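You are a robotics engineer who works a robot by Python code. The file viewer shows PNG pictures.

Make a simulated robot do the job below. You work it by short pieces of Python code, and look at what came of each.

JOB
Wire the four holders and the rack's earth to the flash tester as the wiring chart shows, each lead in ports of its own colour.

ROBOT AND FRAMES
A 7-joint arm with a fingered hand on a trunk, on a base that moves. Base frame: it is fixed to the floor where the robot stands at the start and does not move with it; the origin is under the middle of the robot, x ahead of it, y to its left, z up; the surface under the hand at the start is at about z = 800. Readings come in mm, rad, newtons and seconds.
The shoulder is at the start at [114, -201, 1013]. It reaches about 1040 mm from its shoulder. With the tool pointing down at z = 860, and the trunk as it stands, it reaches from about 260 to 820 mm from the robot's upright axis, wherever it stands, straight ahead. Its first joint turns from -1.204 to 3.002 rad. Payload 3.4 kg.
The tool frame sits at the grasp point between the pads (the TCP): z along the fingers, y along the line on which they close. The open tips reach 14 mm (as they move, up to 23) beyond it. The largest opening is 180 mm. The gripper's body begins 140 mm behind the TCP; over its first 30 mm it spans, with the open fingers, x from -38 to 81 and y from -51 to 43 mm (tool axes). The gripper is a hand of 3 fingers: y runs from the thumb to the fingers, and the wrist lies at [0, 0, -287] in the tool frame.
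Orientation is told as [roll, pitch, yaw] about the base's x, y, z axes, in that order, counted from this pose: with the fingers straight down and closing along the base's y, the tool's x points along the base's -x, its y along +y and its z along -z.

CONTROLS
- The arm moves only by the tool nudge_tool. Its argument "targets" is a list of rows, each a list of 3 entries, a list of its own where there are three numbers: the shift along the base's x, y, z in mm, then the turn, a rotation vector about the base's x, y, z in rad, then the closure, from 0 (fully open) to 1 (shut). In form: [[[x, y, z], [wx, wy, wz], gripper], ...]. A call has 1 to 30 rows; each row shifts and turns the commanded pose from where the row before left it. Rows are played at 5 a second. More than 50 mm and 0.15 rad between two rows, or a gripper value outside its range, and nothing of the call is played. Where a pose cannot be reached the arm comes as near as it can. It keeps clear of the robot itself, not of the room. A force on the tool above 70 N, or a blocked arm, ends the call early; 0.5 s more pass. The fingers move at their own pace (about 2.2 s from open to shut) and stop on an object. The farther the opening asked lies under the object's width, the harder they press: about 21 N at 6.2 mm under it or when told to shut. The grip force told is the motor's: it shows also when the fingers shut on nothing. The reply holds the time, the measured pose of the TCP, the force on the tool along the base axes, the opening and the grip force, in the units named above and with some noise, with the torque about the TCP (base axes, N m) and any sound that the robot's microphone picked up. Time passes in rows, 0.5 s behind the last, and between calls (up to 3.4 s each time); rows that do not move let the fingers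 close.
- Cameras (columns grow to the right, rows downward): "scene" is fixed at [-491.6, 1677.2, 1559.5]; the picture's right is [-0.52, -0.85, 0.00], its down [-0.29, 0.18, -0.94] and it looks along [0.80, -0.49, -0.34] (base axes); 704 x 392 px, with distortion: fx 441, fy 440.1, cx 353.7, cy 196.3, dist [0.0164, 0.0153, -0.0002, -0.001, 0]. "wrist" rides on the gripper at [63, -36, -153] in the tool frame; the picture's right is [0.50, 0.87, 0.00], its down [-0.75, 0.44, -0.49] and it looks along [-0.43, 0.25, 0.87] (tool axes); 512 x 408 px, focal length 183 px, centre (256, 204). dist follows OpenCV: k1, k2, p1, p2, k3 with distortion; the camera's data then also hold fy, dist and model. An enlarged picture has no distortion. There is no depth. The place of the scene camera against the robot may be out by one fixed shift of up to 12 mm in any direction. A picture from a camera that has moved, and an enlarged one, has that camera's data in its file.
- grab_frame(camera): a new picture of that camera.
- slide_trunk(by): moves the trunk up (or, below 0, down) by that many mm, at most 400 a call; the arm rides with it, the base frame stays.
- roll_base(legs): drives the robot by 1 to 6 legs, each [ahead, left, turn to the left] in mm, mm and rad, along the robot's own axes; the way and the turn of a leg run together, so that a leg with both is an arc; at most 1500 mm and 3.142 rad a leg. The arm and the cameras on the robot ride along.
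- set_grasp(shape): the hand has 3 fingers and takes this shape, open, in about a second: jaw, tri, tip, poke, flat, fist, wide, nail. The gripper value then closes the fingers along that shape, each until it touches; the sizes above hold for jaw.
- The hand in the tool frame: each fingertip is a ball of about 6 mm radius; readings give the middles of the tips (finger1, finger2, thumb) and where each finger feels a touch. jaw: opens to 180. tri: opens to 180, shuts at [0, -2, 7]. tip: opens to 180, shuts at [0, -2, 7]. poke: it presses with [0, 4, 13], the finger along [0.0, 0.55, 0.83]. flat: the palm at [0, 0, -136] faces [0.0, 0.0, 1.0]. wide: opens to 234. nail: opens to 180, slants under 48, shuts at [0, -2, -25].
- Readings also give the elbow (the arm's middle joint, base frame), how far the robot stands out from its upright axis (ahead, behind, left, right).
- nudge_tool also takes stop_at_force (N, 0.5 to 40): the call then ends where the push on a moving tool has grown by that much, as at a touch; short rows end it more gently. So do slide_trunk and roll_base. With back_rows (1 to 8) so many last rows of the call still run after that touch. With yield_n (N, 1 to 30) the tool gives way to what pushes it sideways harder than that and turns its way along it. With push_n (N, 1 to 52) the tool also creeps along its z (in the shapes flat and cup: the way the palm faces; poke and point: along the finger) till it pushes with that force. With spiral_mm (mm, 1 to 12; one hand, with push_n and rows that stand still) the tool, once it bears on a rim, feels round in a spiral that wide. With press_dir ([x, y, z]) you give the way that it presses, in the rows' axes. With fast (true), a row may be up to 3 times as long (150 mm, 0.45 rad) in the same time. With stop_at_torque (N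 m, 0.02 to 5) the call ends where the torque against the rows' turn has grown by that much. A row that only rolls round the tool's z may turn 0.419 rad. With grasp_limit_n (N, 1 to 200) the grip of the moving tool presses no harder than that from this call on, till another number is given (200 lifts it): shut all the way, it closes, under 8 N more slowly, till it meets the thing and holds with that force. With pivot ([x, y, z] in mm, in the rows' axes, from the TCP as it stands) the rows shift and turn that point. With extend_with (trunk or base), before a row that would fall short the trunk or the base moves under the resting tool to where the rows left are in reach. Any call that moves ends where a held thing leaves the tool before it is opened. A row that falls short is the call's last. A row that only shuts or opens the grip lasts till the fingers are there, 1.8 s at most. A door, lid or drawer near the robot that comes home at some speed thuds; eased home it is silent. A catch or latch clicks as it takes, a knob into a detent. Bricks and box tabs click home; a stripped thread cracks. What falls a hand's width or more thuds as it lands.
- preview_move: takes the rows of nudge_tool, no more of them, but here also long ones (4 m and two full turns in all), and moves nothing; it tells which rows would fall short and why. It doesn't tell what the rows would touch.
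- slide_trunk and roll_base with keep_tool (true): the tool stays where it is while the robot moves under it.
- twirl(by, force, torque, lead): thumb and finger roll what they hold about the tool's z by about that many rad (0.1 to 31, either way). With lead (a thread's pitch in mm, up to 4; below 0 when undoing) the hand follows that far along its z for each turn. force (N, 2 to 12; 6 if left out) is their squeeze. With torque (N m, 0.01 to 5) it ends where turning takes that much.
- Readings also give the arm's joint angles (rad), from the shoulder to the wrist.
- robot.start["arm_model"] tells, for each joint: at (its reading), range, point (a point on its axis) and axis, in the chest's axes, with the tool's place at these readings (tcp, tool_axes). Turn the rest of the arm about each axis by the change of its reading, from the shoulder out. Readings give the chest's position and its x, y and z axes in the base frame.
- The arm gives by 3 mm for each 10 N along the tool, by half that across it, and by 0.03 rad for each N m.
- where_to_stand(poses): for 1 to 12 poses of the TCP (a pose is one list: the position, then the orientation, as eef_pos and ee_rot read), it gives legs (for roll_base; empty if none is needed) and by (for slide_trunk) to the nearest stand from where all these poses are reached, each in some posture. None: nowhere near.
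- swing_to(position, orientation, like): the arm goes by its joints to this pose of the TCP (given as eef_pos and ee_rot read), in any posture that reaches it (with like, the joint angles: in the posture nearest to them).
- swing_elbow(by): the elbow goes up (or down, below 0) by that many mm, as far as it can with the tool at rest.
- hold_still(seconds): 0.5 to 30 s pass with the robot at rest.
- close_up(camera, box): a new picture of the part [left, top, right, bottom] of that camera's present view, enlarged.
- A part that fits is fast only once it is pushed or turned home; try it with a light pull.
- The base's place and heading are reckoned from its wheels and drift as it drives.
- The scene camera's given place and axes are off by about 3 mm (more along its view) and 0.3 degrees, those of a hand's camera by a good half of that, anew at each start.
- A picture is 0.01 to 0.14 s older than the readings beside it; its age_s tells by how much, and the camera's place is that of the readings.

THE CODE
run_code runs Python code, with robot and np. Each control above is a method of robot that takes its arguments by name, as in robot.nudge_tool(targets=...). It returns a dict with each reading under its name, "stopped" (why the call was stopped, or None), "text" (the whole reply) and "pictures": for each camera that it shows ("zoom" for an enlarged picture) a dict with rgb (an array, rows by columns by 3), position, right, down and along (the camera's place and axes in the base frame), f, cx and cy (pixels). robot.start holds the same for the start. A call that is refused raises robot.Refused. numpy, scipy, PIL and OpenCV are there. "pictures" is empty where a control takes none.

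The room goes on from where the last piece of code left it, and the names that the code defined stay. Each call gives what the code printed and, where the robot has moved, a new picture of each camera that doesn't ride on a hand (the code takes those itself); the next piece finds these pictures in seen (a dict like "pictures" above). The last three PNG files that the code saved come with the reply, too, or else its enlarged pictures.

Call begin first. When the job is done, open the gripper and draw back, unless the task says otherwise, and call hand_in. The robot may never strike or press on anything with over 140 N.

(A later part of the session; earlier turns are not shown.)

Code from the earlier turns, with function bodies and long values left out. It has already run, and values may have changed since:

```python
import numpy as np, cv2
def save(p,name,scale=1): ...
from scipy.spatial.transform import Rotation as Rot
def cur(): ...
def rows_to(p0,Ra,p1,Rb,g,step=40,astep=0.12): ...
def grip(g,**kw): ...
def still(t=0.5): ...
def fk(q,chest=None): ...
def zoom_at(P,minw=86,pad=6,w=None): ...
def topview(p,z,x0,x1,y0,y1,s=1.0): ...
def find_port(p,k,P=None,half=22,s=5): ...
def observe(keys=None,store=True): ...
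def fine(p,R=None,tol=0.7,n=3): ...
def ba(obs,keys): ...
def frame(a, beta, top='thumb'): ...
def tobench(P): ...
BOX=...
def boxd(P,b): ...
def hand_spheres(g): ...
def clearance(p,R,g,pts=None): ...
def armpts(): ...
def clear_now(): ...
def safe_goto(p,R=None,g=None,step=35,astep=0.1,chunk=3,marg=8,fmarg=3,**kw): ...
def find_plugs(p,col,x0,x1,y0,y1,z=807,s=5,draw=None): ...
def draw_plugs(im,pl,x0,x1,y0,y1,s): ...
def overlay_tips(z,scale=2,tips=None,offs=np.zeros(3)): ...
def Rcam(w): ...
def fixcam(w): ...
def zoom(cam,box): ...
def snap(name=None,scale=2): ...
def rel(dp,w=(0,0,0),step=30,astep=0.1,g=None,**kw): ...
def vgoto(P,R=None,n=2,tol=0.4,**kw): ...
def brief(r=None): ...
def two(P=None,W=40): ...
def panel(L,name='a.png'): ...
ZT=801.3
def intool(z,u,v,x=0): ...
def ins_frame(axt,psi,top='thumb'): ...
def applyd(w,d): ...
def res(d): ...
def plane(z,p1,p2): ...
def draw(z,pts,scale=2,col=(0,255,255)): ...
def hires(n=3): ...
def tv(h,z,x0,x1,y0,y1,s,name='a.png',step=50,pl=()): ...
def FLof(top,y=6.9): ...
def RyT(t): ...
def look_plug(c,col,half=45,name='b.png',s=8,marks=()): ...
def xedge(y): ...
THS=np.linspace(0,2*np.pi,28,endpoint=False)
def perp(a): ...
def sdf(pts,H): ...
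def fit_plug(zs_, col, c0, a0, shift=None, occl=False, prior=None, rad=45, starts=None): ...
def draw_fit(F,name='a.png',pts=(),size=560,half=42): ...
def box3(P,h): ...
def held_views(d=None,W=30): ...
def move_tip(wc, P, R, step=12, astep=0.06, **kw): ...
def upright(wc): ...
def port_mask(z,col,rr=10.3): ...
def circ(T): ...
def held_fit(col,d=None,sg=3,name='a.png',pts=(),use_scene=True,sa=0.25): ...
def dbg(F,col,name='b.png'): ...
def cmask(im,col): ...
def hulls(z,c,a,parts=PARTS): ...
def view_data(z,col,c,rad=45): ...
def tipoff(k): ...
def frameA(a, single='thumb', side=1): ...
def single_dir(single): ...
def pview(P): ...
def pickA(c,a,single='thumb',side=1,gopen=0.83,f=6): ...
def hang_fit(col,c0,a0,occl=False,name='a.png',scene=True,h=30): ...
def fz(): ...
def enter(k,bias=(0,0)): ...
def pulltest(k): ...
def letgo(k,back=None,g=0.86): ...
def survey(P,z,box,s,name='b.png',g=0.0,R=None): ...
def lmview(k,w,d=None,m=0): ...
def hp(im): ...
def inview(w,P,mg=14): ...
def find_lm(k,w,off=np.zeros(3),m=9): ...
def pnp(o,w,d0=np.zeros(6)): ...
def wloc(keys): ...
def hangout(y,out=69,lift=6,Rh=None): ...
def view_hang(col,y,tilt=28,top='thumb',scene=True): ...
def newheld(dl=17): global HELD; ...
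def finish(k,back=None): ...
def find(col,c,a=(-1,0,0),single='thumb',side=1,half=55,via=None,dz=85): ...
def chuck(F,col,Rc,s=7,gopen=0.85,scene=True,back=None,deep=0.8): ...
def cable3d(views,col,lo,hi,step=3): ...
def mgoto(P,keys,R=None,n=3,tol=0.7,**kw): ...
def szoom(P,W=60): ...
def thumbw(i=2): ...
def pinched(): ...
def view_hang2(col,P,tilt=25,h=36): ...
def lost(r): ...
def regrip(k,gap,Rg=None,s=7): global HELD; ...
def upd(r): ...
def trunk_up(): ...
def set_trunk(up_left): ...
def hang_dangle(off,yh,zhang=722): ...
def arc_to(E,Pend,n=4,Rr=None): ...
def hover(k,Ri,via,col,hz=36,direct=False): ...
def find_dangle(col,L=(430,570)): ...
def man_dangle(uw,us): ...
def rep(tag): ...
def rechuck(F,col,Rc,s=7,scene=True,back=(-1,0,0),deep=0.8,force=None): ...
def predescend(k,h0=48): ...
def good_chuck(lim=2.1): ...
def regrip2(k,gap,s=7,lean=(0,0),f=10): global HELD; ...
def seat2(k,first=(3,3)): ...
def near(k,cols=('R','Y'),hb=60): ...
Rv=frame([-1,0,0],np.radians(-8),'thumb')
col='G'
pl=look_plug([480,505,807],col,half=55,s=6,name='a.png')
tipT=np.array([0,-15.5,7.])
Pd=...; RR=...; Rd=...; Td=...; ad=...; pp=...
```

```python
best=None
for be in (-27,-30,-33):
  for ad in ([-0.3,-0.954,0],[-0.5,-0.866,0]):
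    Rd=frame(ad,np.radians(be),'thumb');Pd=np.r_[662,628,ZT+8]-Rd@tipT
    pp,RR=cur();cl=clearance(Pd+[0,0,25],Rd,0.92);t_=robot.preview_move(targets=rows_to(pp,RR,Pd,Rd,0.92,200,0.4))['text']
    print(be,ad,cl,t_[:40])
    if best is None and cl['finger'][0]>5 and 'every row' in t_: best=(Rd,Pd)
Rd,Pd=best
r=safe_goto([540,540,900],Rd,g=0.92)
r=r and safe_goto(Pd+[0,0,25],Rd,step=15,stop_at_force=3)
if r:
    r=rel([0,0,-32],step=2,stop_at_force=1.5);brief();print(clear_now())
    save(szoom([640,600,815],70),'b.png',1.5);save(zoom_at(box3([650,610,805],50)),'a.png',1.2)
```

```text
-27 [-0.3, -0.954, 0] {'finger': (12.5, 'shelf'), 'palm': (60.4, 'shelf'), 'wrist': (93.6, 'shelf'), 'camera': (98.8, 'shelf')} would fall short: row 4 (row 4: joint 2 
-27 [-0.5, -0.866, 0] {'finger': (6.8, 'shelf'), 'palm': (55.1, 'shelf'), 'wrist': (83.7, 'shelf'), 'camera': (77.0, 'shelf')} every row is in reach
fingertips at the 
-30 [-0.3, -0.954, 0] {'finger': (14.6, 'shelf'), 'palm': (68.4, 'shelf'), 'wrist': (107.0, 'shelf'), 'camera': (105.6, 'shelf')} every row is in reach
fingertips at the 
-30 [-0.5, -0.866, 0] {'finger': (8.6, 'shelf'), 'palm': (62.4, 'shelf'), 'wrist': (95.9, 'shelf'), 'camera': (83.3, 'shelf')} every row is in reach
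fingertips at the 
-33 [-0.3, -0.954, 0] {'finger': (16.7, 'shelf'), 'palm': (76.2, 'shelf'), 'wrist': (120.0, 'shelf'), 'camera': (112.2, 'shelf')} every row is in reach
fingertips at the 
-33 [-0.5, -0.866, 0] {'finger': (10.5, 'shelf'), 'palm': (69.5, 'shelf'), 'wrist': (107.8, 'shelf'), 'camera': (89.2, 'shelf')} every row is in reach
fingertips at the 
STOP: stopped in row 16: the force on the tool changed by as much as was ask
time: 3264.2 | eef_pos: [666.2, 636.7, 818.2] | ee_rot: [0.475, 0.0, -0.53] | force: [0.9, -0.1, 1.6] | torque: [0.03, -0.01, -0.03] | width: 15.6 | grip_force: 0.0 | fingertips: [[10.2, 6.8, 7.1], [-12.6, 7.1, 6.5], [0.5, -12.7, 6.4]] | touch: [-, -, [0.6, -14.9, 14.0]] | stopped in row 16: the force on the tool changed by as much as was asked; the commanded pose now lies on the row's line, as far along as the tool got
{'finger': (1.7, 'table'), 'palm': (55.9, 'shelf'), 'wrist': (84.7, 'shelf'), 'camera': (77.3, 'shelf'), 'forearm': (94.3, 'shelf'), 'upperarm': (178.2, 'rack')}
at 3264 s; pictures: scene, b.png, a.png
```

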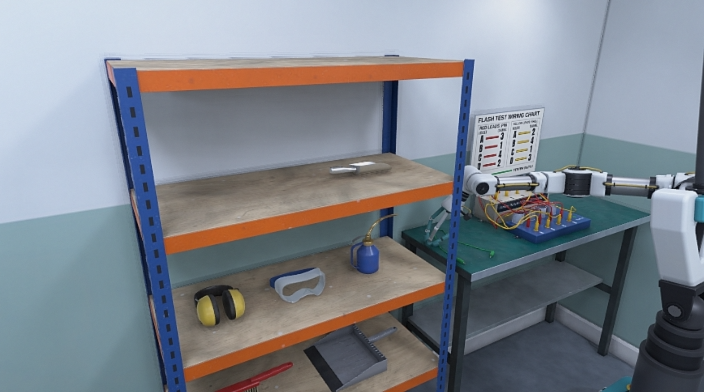

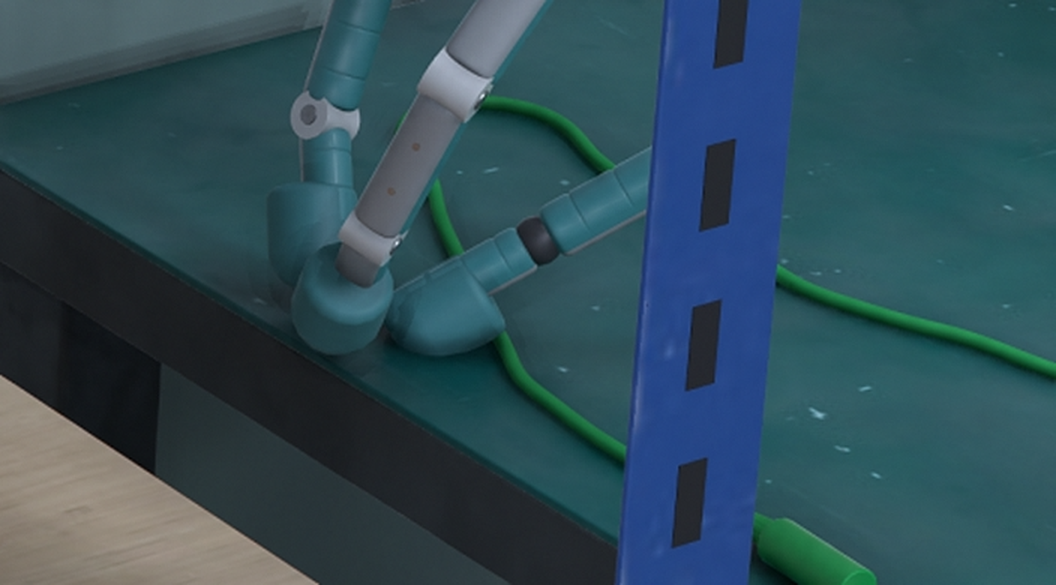

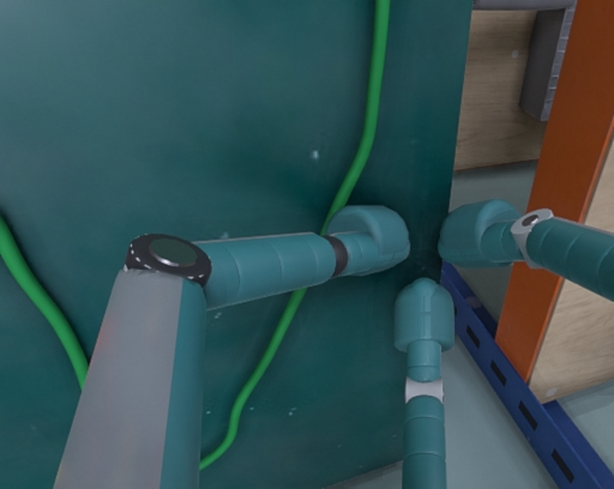

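```python
rel([0,0,0.4],step=1)
r=rel([0,-45,0],step=5,stop_at_force=3);brief()
save(szoom([590,580,805],110),'a.png',1.2)
print([(p_.round(0),a_.round(2)) for p_,a_ in look_plug([515,625,807],col,half=50,s=5,name='b.png')])
```

```text
time: 3266.9 | eef_pos: [667.1, 591.3, 819.3] | ee_rot: [0.478, -0.002, -0.529] | force: [0.7, 0.7, 1.7] | torque: [0.03, -0.02, 0.04] | width: 14.2 | grip_force: 0.0 | fingertips: [[10.2, 6.8, 7.1], [-12.6, 7.1, 6.5], [-0.2, -13.7, 7.2]] | touch: [-, -, [0.4, -15.5, 15.1]]
[]
at 3267 s; pictures: scene, a.png, b.png
```

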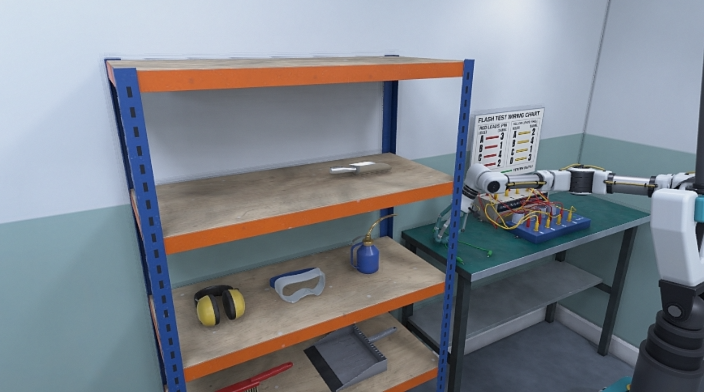

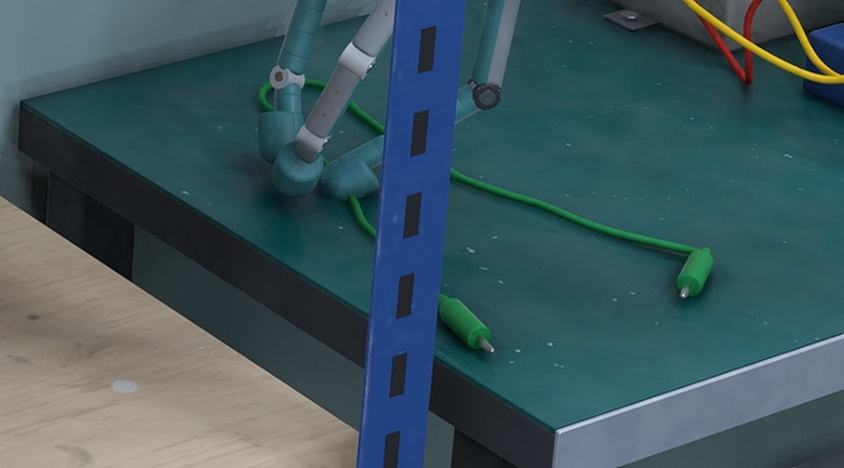

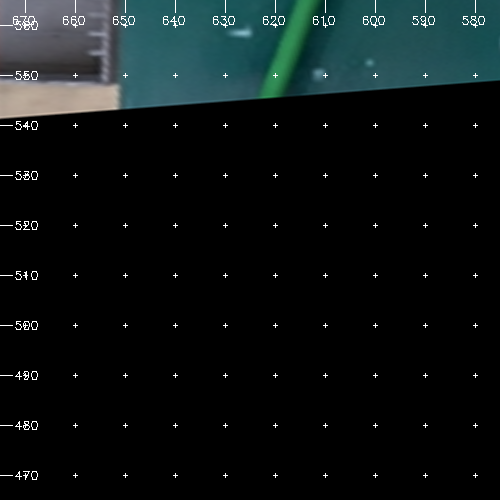

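```python
r=rel([-10,-90,0.5],step=6,stop_at_force=3);brief()
rel([0,6,3],step=3);rel([0,0,60],step=15);still(0.5)
h=survey([500,490,960],ZT+3,(420,820,400,680),2.4,g=0.9)
save(szoom([590,560,805],120),'a.png',1.2)
```

```text
time: 3271.4 | eef_pos: [657.8, 501.2, 820.6] | ee_rot: [0.478, 0.0, -0.529] | force: [-0.6, 1.2, 1.6] | torque: [-0.01, 0.03, 0.01] | width: 13.9 | grip_force: 0.1 | fingertips: [[10.2, 6.8, 7.1], [-12.6, 7.1, 6.5], [-0.2, -13.2, 6.7]] | touch: [-, -, [-0.3, -14.8, 15.1]]
at 3279 s; pictures: scene, b.png, a.png
```

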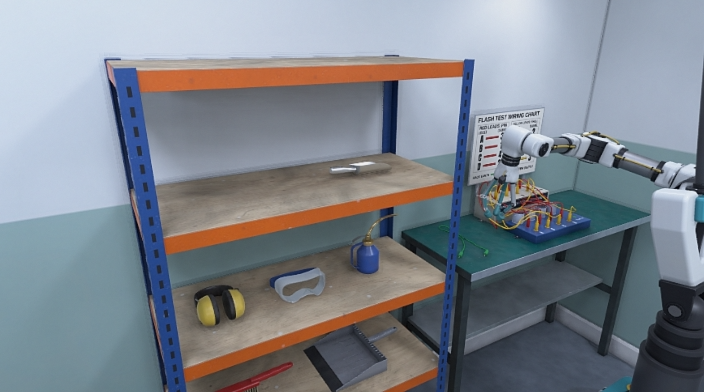

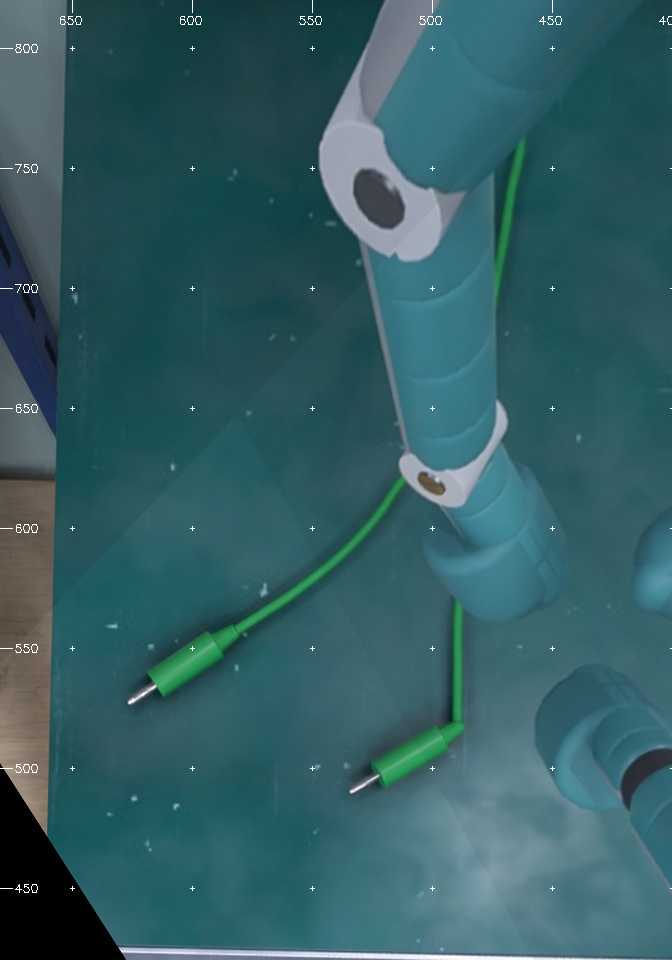

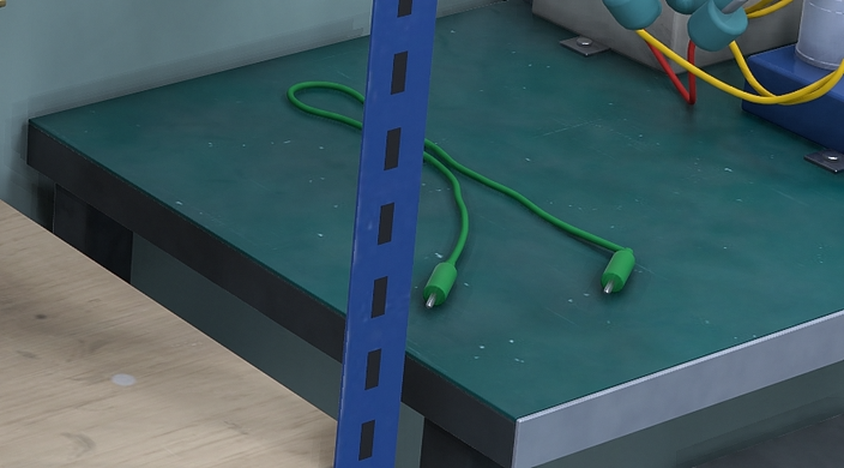

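```python
Pd=np.r_[594,580,ZT+8]-Rd@tipT
r=safe_goto([540,540,900],Rd,g=0.92)
r=r and safe_goto(Pd+[0,0,25],Rd,step=15,stop_at_force=3)
if r:
    r=rel([0,0,-32],step=2,stop_at_force=1.5);rel([0,0,0.4],step=1)
    r=rel([-5,-85,0.3],step=6,stop_at_force=3);brief()
    rel([0,6,3],step=3);rel([0,0,60],step=15);still(0.5)
    h=survey([480,510,960],ZT+3,(420,820,400,680),2.4,g=0.9)
    save(szoom([590,560,805],120),'a.png',1.2)
```

```text
STOP: stopped in row 16: the force on the tool changed by as much as was ask
time: 3295.4 | eef_pos: [595.9, 502.2, 821.4] | ee_rot: [0.469, -0.007, -0.527] | force: [0.3, 1.0, 0.4] | torque: [-0.01, -0.01, -0.01] | width: 13.0 | grip_force: 0.1 | fingertips: [[11.0, 7.0, 7.0], [-10.7, 7.0, 7.2], [0.0, -13.5, 7.8]]
at 3302 s; pictures: scene, b.png, a.png
```

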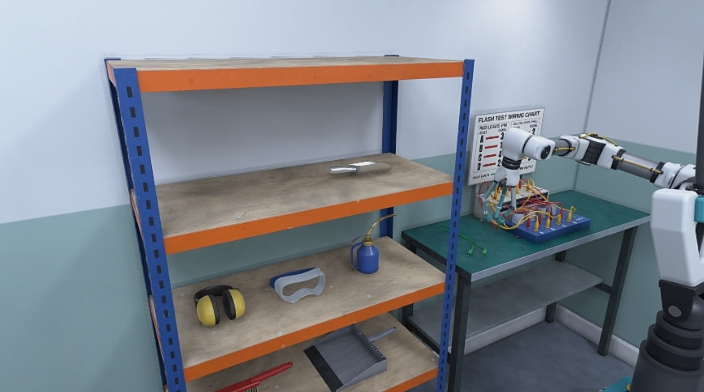

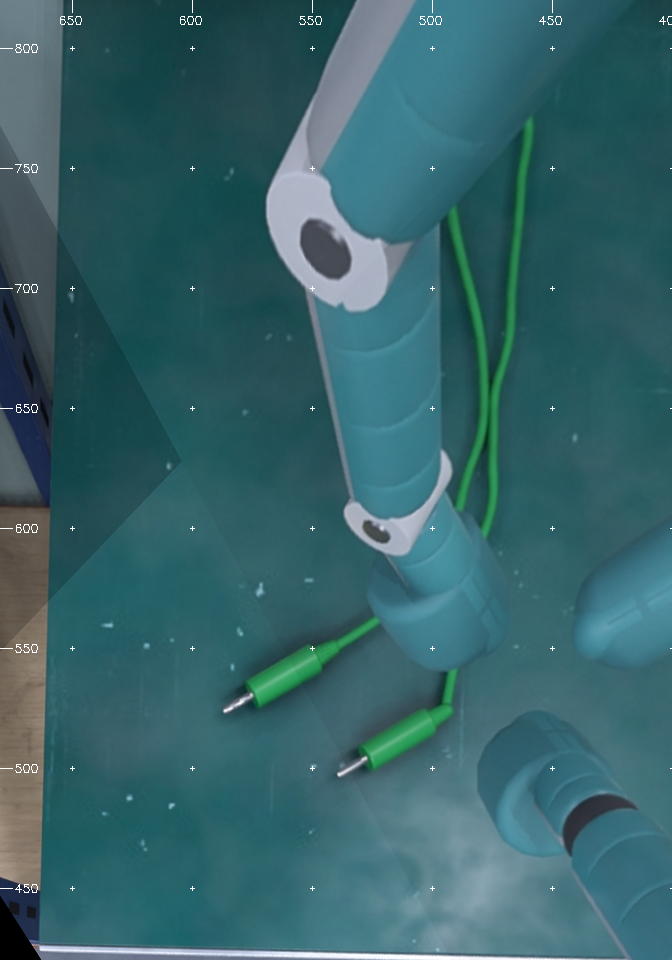

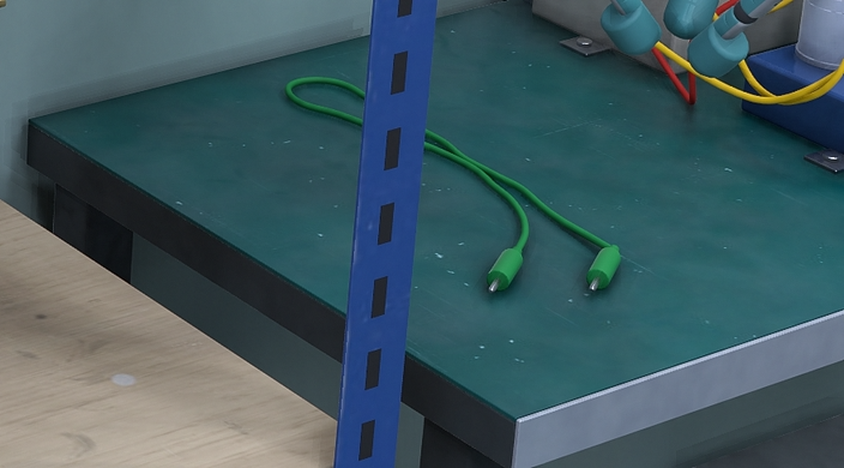

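```python
set_trunk(270)
pl=find(col,[538,563],a=(-0.55,0.83,0),single='thumb',side=1,dz=75)
```

```text
PREVIEW would fall short: row 2 (row 2: joint 2 at its end (1 is at the shoulder); short by 4.0 mm and 0.017 rad; the last pose is in reach with the trunk moved by -50.0 mm; with extend_with the robot looks for a place from which the rows are in reach)
fingertips at the last pose, as now bent (base frame): [[553.0, 571.0, 875.0], [567.0, 549.0, 874.0], [541.0, 547.0, 875.0]]
{'finger': (104.4, 'shelf'), 'palm': (121.3, 'shelf'), 'wrist': (102.2, 'shelf'), 'camera': (80.7, 'shelf'), 'forearm': (110.6, 'shelf'), 'upperarm': (308.9, 'holders')} [1.794, -0.14, -1.506, 1.576, 1.517, -1.642, 1.705]
[([537.6, 561.4, 807.3], [-0.509, 0.861, 0.0]), ([509.5, 518.3, 807.3], [-0.604, 0.797, 0.0])]
at 3305 s; pictures: scene, a.png
```

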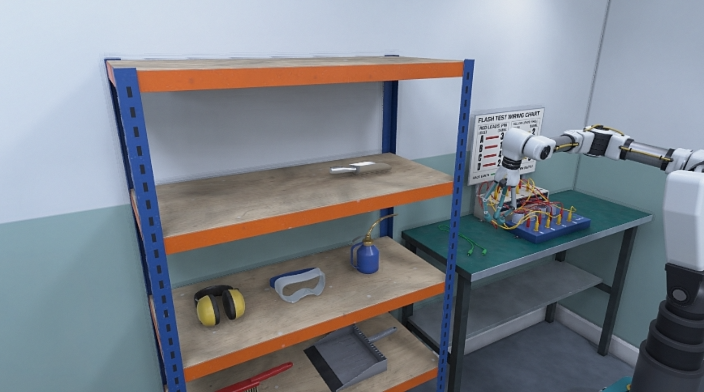

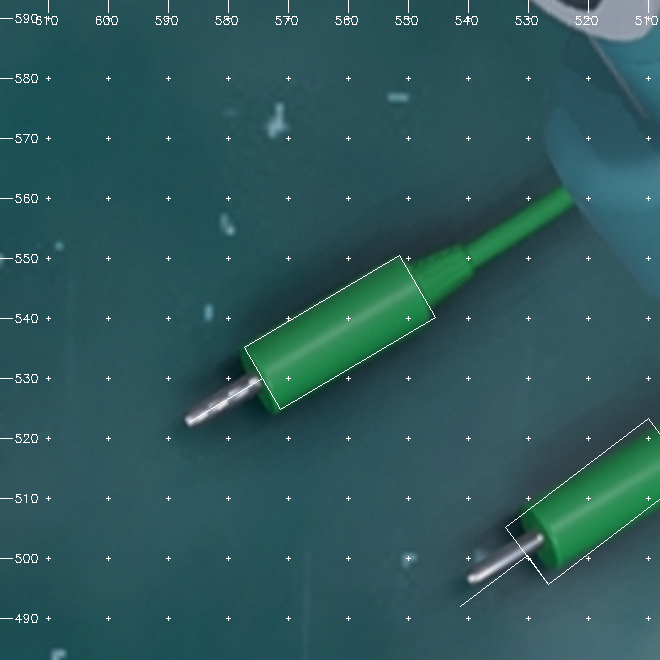

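```python
set_trunk(350);print(trunk_up())
c,a=pl[0];Ra=frameA(a,'thumb',1);pp,RR=cur()
t_=robot.preview_move(targets=rows_to(pp,RR,c+[4,3,3],Ra,0.83,200,0.4))['text'];print(t_)
if 'every row' in t_:
    pl=find(col,c[:2]-[8,8],a=a,single='thumb',side=1,dz=70)
```

```text
350.0
every row is in reach
fingertips at the last pose, as now bent (base frame): [[542.0, 580.0, 802.0], [555.0, 557.0, 801.0], [528.0, 557.0, 802.0]]
{'finger': (59.2, 'shelf'), 'palm': (83.8, 'shelf'), 'wrist': (64.2, 'shelf'), 'camera': (73.1, 'shelf'), 'forearm': (73.5, 'shelf'), 'upperarm': (223.1, 'rack')} [1.878, -0.309, -1.454, 1.119, 1.623, -1.686, 0.897]
[([536.3, 559.0, 807.3], [-0.506, 0.863, 0.0])]
at 3310 s; pictures: scene, a.png
```

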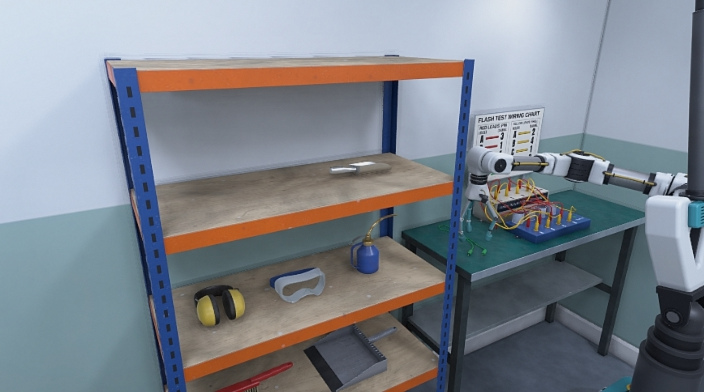

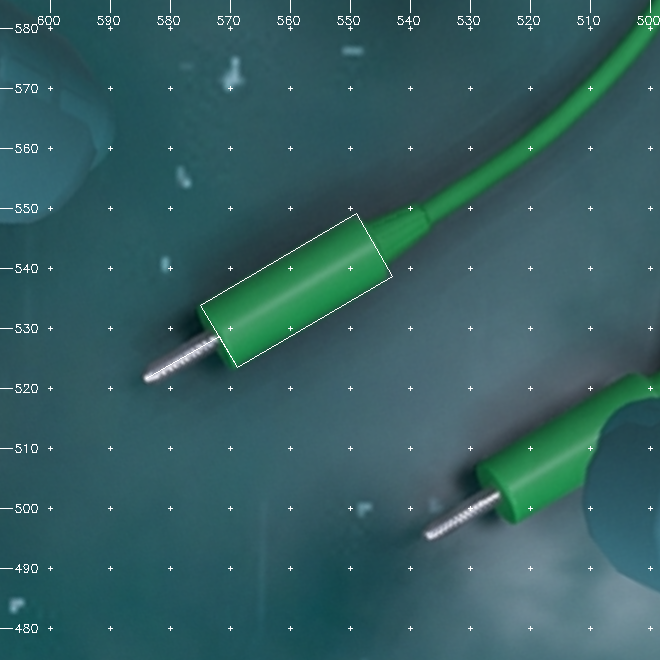

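```python
c,a=pl[0]
Ra=pickA(c,a,'thumb',1);okp=pinched();print(okp,clear_now())
panel([two()],'b.png')
```

```text
plan {'finger': (10.5, 'table'), 'palm': (69.1, 'shelf'), 'wrist': (49.1, 'shelf'), 'camera': (57.8, 'shelf')}
aim [-0.3  2.  16.5]
STOP: stopped in row 12: the force on the tool changed by as much as was ask
down [-0.3  1.2 -1.3]
time: 3318.9 | eef_pos: [537.8, 560.6, 815.4] | ee_rot: [0.006, 0.002, -1.043] | force: [-0.4, -0.7, 1.6] | mean force: [0.14, 0.52, 1.39] | torque: [0.02, -0.02, 0.0] | width: 12.9 | grip_force: 6.3 | fingertips: [[11.6, 7.2, 6.4], [-7.2, 5.7, 8.3], [0.3, -15.3, 8.8]] | touch: [-, [-8.7, 1.8, 11.3], [0.4, -12.1, 9.3]]
pinch reach 13.6
True {'finger': (9.0, 'table'), 'palm': (69.8, 'shelf'), 'wrist': (50.6, 'shelf'), 'camera': (58.5, 'shelf'), 'forearm': (59.2, 'shelf'), 'upperarm': (194.7, 'rack')}
at 3320 s; pictures: scene, b.png
```

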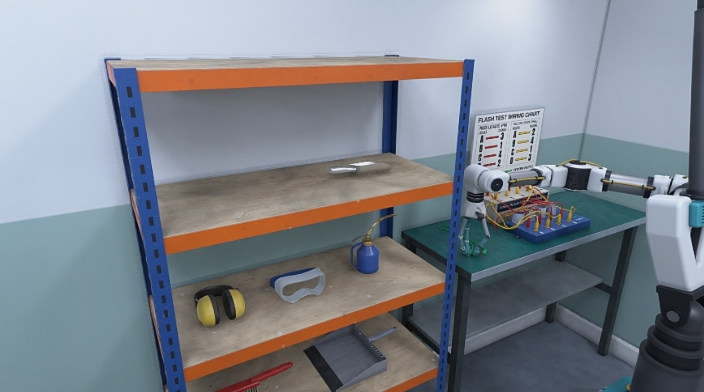

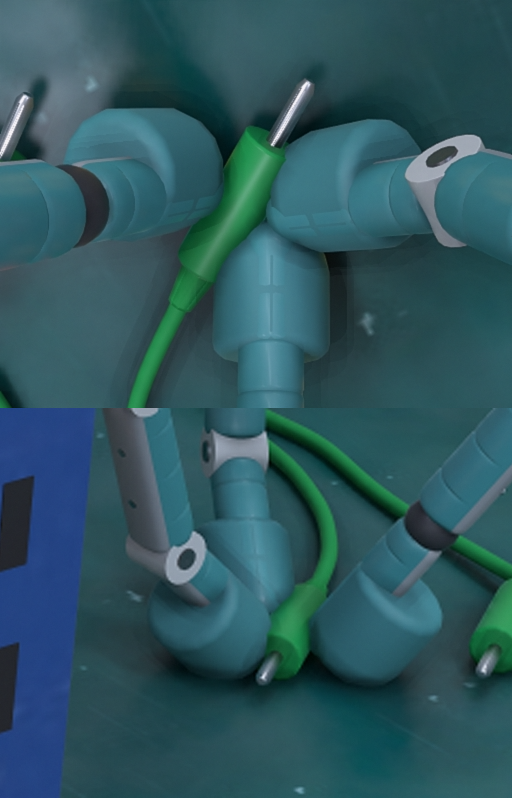

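```python
rel([-1,0,4],step=2);print(pinched());brief()
Rh=frameA([-1,0,0],'thumb',1)
rel([0,0,5],step=2);w=snap()
r=rel([-75,0,0],Rot.from_matrix(Rh@w['R'].T).as_rotvec(),step=6,astep=0.07,stop_at_force=2);brief();print(clear_now())
save(szoom([560,540,805],120),'a.png',1.3);panel([two()],'b.png')
```

```text
pinch reach 13.6
True
time: 3321.7 | eef_pos: [538.3, 560.2, 817.9] | ee_rot: [0.008, 0.002, -1.041] | force: [0.4, -1.0, -0.8] | mean force: [-0.13, -0.16, 0.07] | torque: [0.01, -0.04, -0.01] | width: 13.5 | grip_force: 5.5 | fingertips: [[5.8, 5.7, 6.2], [-4.2, 6.1, 6.0], [0.3, -13.6, 7.8]] | touch: [[4.4, 3.7, 7.3], [-1.7, 3.8, 7.1], [0.0, -10.6, 8.1]]
time: 3326.4 | eef_pos: [463.6, 560.2, 823.4] | ee_rot: [0.001, 0.004, 0.002] | force: [-0.6, 0.2, -0.4] | torque: [-0.02, 0.01, -0.01] | width: 13.5 | grip_force: 6.2 | fingertips: [[5.8, 5.7, 6.2], [-4.2, 6.1, 6.0], [0.3, -13.6, 7.8]] | touch: [[4.3, 3.4, 7.3], [-2.0, 3.0, 6.4], [0.7, -10.0, 8.1]]
{'finger': (17.4, 'table'), 'palm': (71.4, 'shelf'), 'wrist': (51.5, 'shelf'), 'camera': (139.9, 'shelf'), 'forearm': (61.1, 'shelf'), 'upperarm': (194.7, 'rack')}
at 3327 s; pictures: scene, a.png, b.png
```

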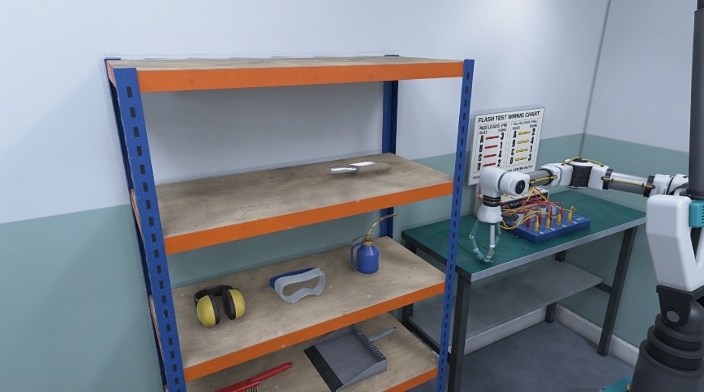

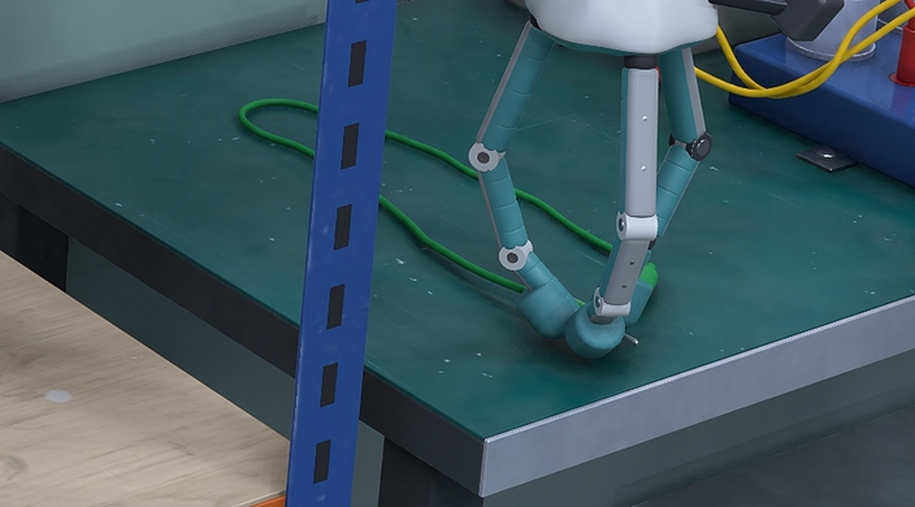

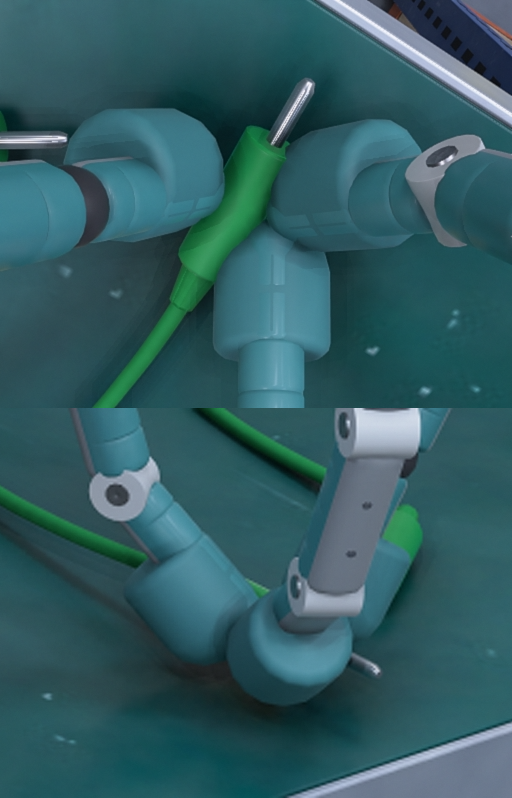

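```python
r=rel([-45,-5,-3],step=5,stop_at_force=2);brief();still(0.5)
save(szoom([540,520,805],120),'a.png',1.3)
print([(p_.round(0),a_.round(2)) for p_,a_ in look_plug([480,490,807],col,half=60,s=4,name='b.png')])
```

```text
time: 3329.0 | eef_pos: [417.4, 556.4, 821.1] | ee_rot: [0.003, 0.003, 0.002] | force: [0.3, 0.6, 0.4] | torque: [0.01, -0.01, 0.0] | width: 13.5 | grip_force: 6.1 | fingertips: [[5.8, 5.7, 6.2], [-4.2, 6.1, 6.0], [0.3, -13.6, 7.8]] | touch: [[3.3, 2.8, 7.0], [-1.6, 2.9, 7.0], [-0.3, -9.9, 8.2]]
[]
at 3330 s; pictures: scene, a.png, b.png
```

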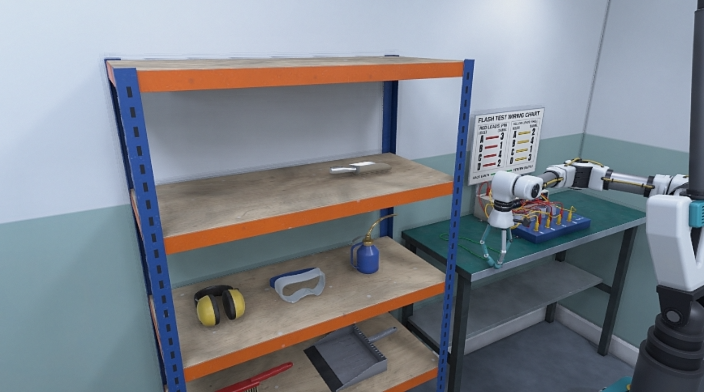

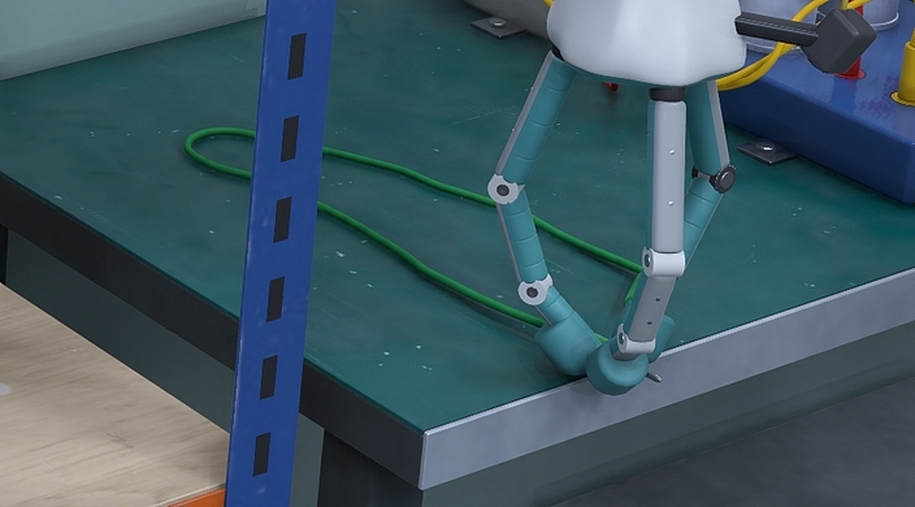

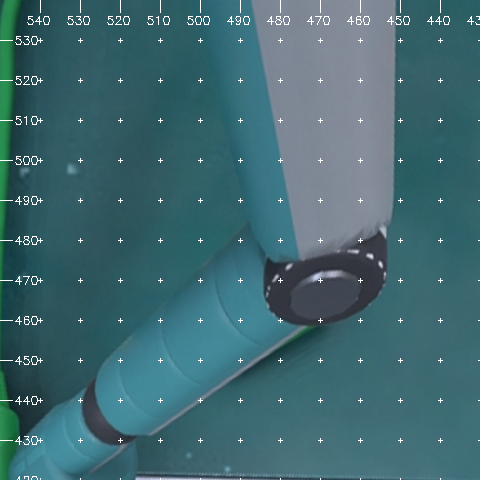

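```python
r=rel([45,-5,-1],step=5,stop_at_force=2)
r=rel([0,0,-8],step=1.5,stop_at_force=1.2);brief()
grip(0.8);rel([0,0,50],step=12);still(0.6)
h=survey([440,470,940],ZT+3,(400,800,400,660),2.4,g=0.6,R=frame([-1,0,0],0,'thumb'))
save(szoom([540,520,805],120),'a.png',1.3)
```

```text
STOP: stopped in row 6: the force on the tool changed by as much as was aske
time: 3334.2 | eef_pos: [462.6, 549.8, 814.4] | ee_rot: [0.001, 0.004, 0.001] | force: [0.9, 1.3, 0.8] | torque: [-0.04, 0.0, -0.02] | width: 13.6 | grip_force: 5.8 | fingertips: [[5.8, 5.7, 6.2], [-4.2, 6.1, 6.0], [0.3, -13.6, 7.8]] | touch: [[3.5, 3.3, 8.1], [-2.6, 4.0, 7.1], [0.7, -9.2, 7.9]] | stopped in row 6: the force on the tool changed by as much as was asked; the commanded pose now lies on the row's line, as far along as the tool got
at 3345 s; pictures: scene, b.png, a.png
```

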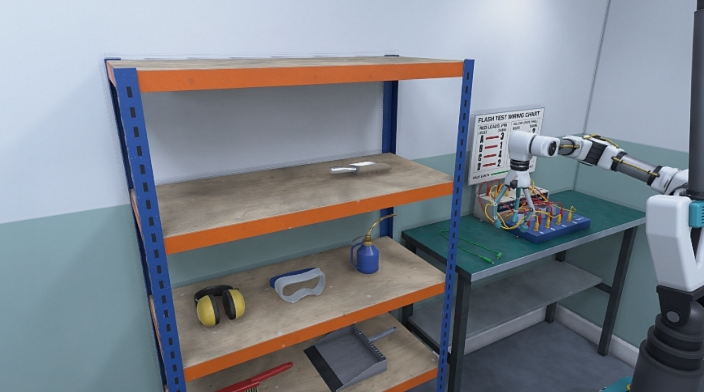

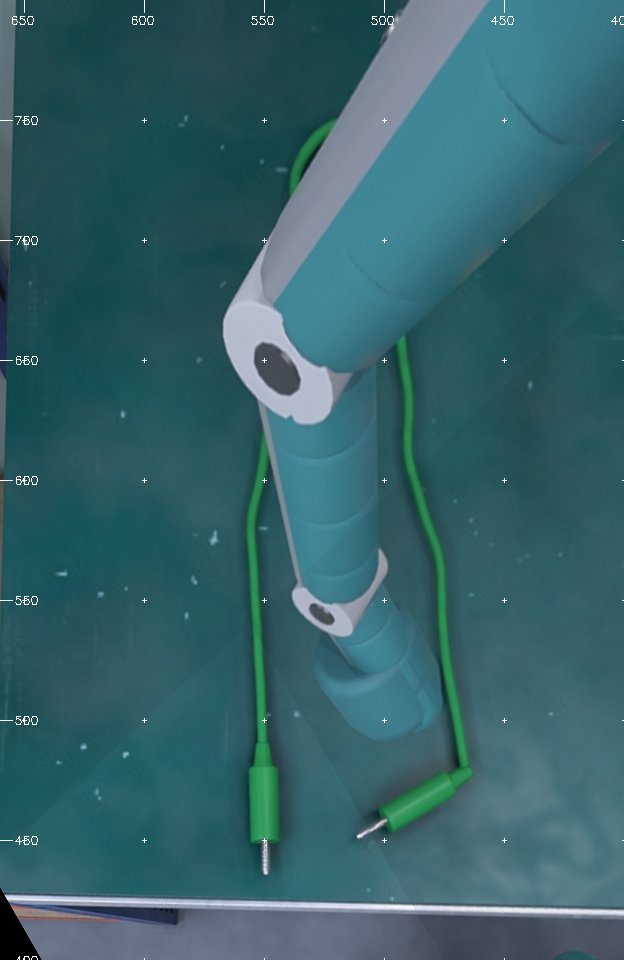

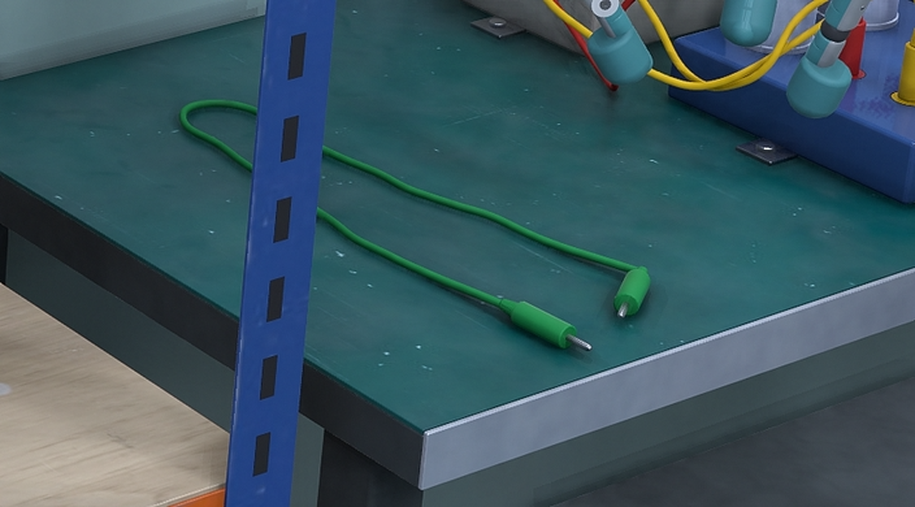

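```python
pl=find(col,[466,486],a=(-0.52,0.85,0),single='thumb',side=1,dz=75)
c,a=pl[0]
if np.linalg.norm(c[:2]-[466,486])<12:
    Ra=pickA(c,a,'thumb',1);rel([0,0,3],step=1.5);okp=pinched();print(okp,clear_now())
    panel([two()],'b.png')
```

```text
{'finger': (76.5, 'table'), 'palm': (152.4, 'shelf'), 'wrist': (132.6, 'shelf'), 'camera': (142.2, 'shelf'), 'forearm': (141.8, 'shelf'), 'upperarm': (211.8, 'holders')} [1.859, -0.066, -1.429, 1.611, 1.66, -1.702, 1.145]
[([464.4, 485.0, 807.3], [-0.512, 0.859, 0.0])]
plan {'finger': (10.5, 'table'), 'palm': (127.8, 'table'), 'wrist': (124.9, 'shelf'), 'camera': (135.6, 'shelf')}
aim [-0.3  0.2 16.4]
STOP: stopped in row 11: the force on the tool changed by as much as was ask
down [-0.8 -0.3 -0.1]
time: 3355.2 | eef_pos: [467.6, 485.2, 814.0] | ee_rot: [0.003, 0.0, -1.032] | force: [0.3, -0.1, 0.4] | mean force: [0.05, 0.13, 0.57] | torque: [0.0, 0.05, 0.01] | width: 15.5 | grip_force: 6.3 | fingertips: [[7.0, 6.8, 6.1], [-4.7, 4.7, 5.6], [-0.1, -14.7, 6.2]] | touch: [[7.0, 1.1, 7.3], [-5.2, 0.9, 7.0], [0.0, -10.4, 7.3]]
pinch reach 14.2
True {'finger': (11.1, 'table'), 'palm': (129.1, 'table'), 'wrist': (124.9, 'shelf'), 'camera': (135.5, 'shelf'), 'forearm': (134.1, 'shelf'), 'upperarm': (185.9, 'holders')}
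at 3357 s; pictures: scene, a.png, b.png
```

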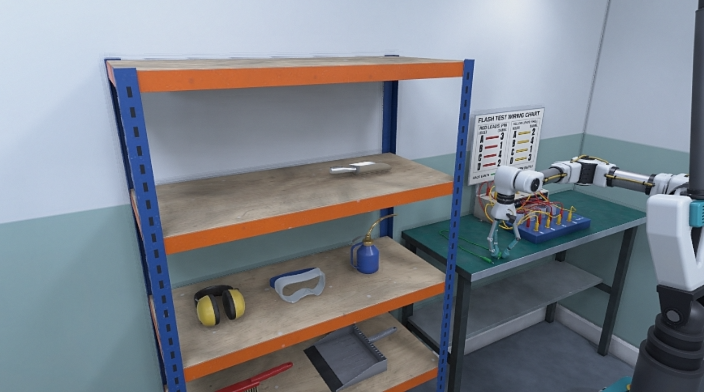

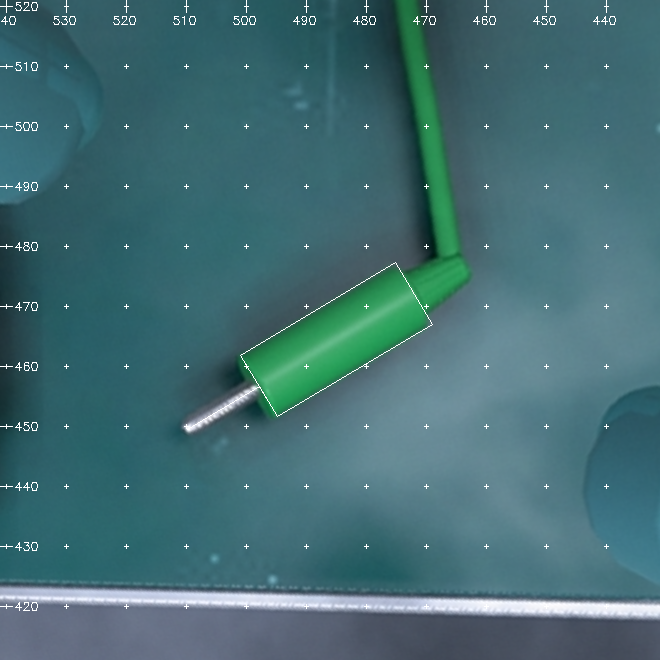

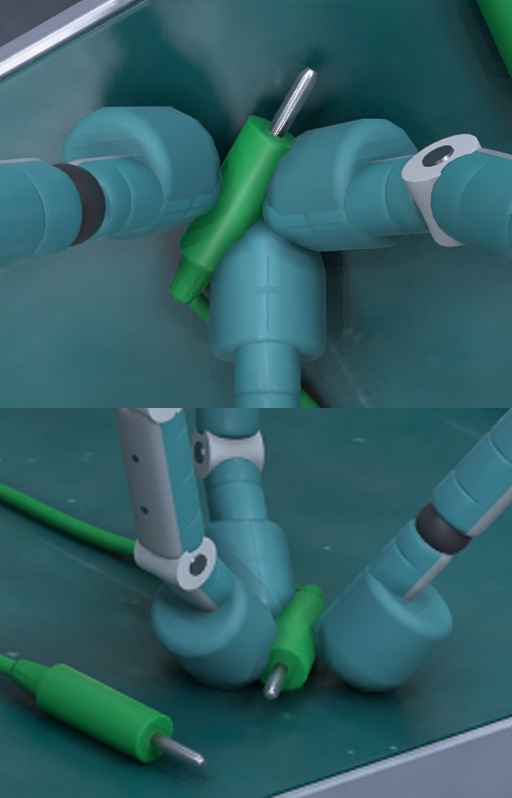

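```python
Rh=frameA([-0.97,-0.24,0],'thumb',1);rel([0,0,2],step=2);w=snap()
r=rel([20,-25,0],Rot.from_matrix(Rh@w['R'].T).as_rotvec(),step=6,astep=0.08,stop_at_force=2)
r=rel([70,-8,0],step=6,stop_at_force=2);brief()
r=rel([0,0,-8],step=1.5,stop_at_force=1.2)
grip(0.8);rel([0,0,50],step=12);still(0.6)
save(szoom([560,510,805],130),'b.png',1.3)
pl=find(col,[480,548],a=(-1,0,0),single='thumb',side=1,dz=75)
```

```text
time: 3364.5 | eef_pos: [555.2, 453.2, 820.1] | ee_rot: [0.001, 0.001, 0.238] | force: [0.6, -0.4, 0.2] | torque: [-0.02, 0.01, 0.0] | width: 14.4 | grip_force: 6.3 | fingertips: [[5.8, 5.9, 6.6], [-3.5, 4.5, 5.1], [-0.5, -14.2, 6.7]] | touch: [[4.6, 1.0, 6.0], [-3.4, 2.1, 5.9], [0.4, -10.2, 7.4]]
STOP: stopped in row 6: the force on the tool changed by as much as was aske
{'finger': (80.2, 'table'), 'palm': (74.5, 'shelf'), 'wrist': (54.5, 'shelf'), 'camera': (141.5, 'shelf'), 'forearm': (63.4, 'shelf'), 'upperarm': (226.5, 'rack')} [1.866, -0.298, -1.429, 1.267, 1.623, -1.707, -0.003]
[([463.6, 546.7, 807.3], [-1.0, -0.017, 0.0])]
at 3372 s; pictures: scene, b.png, a.png
```

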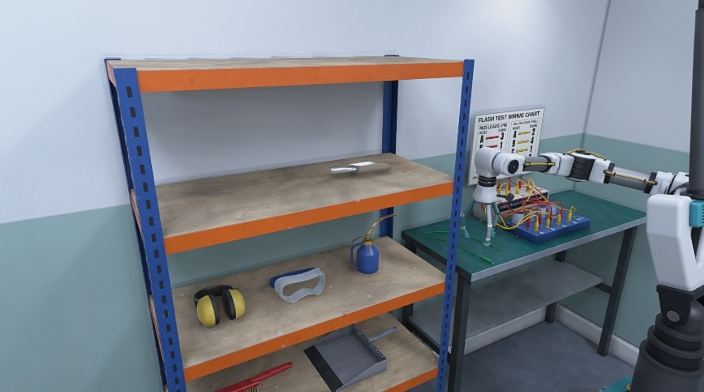

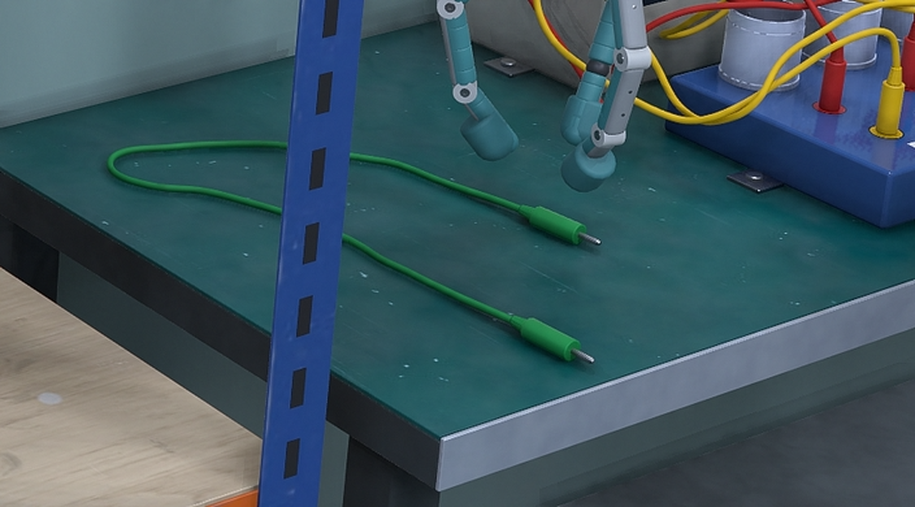

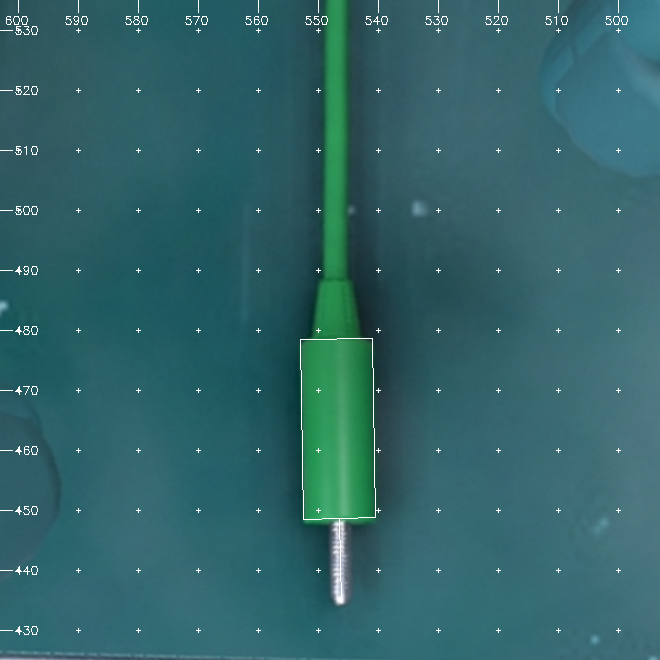

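```python
c,a=pl[0]
Ra=pickA(c,a,'thumb',1);rel([0,0,3],step=1.5);okp=pinched();print(okp)
if okp:
    ok=hangout(520,out=66,lift=2);print(ok)
save(szoom([540,510,790],140),'b.png',1.4)
```

```text
plan {'finger': (10.5, 'table'), 'palm': (81.7, 'shelf'), 'wrist': (61.7, 'shelf'), 'camera': (150.1, 'table')}
aim [ 0.6  0.7 16.2]
STOP: stopped in row 11: the force on the tool changed by as much as was ask
down [ 1.  -0.8 -1. ]
time: 3381.3 | eef_pos: [463.8, 550.2, 815.6] | ee_rot: [0.004, -0.007, 0.023] | force: [0.4, 0.4, 2.4] | mean force: [-0.08, -0.09, 0.97] | torque: [0.02, 0.02, -0.02] | width: 12.4 | grip_force: 0.0 | fingertips: [[9.8, 7.1, 7.1], [-12.1, 6.6, 8.3], [-0.2, -14.5, 7.7]] | touch: [[11.0, 3.9, 12.0], [-12.0, 2.1, 8.9], [-0.6, -9.9, 8.5]]
pinch reach 13.6
True
time: 3388.9 | eef_pos: [374.3, 523.0, 819.7] | ee_rot: [0.005, -0.004, 0.022] | force: [0.4, 0.3, -0.7] | torque: [-0.01, 0.0, 0.0] | width: 10.4 | grip_force: 5.8 | fingertips: [[3.3, 5.5, 6.1], [-6.9, 4.4, 4.9], [0.0, -13.6, 7.3]] | touch: [[1.6, 2.6, 8.5], -, [0.2, -10.2, 8.8]]
True
at 3394 s; pictures: scene, b.png
```

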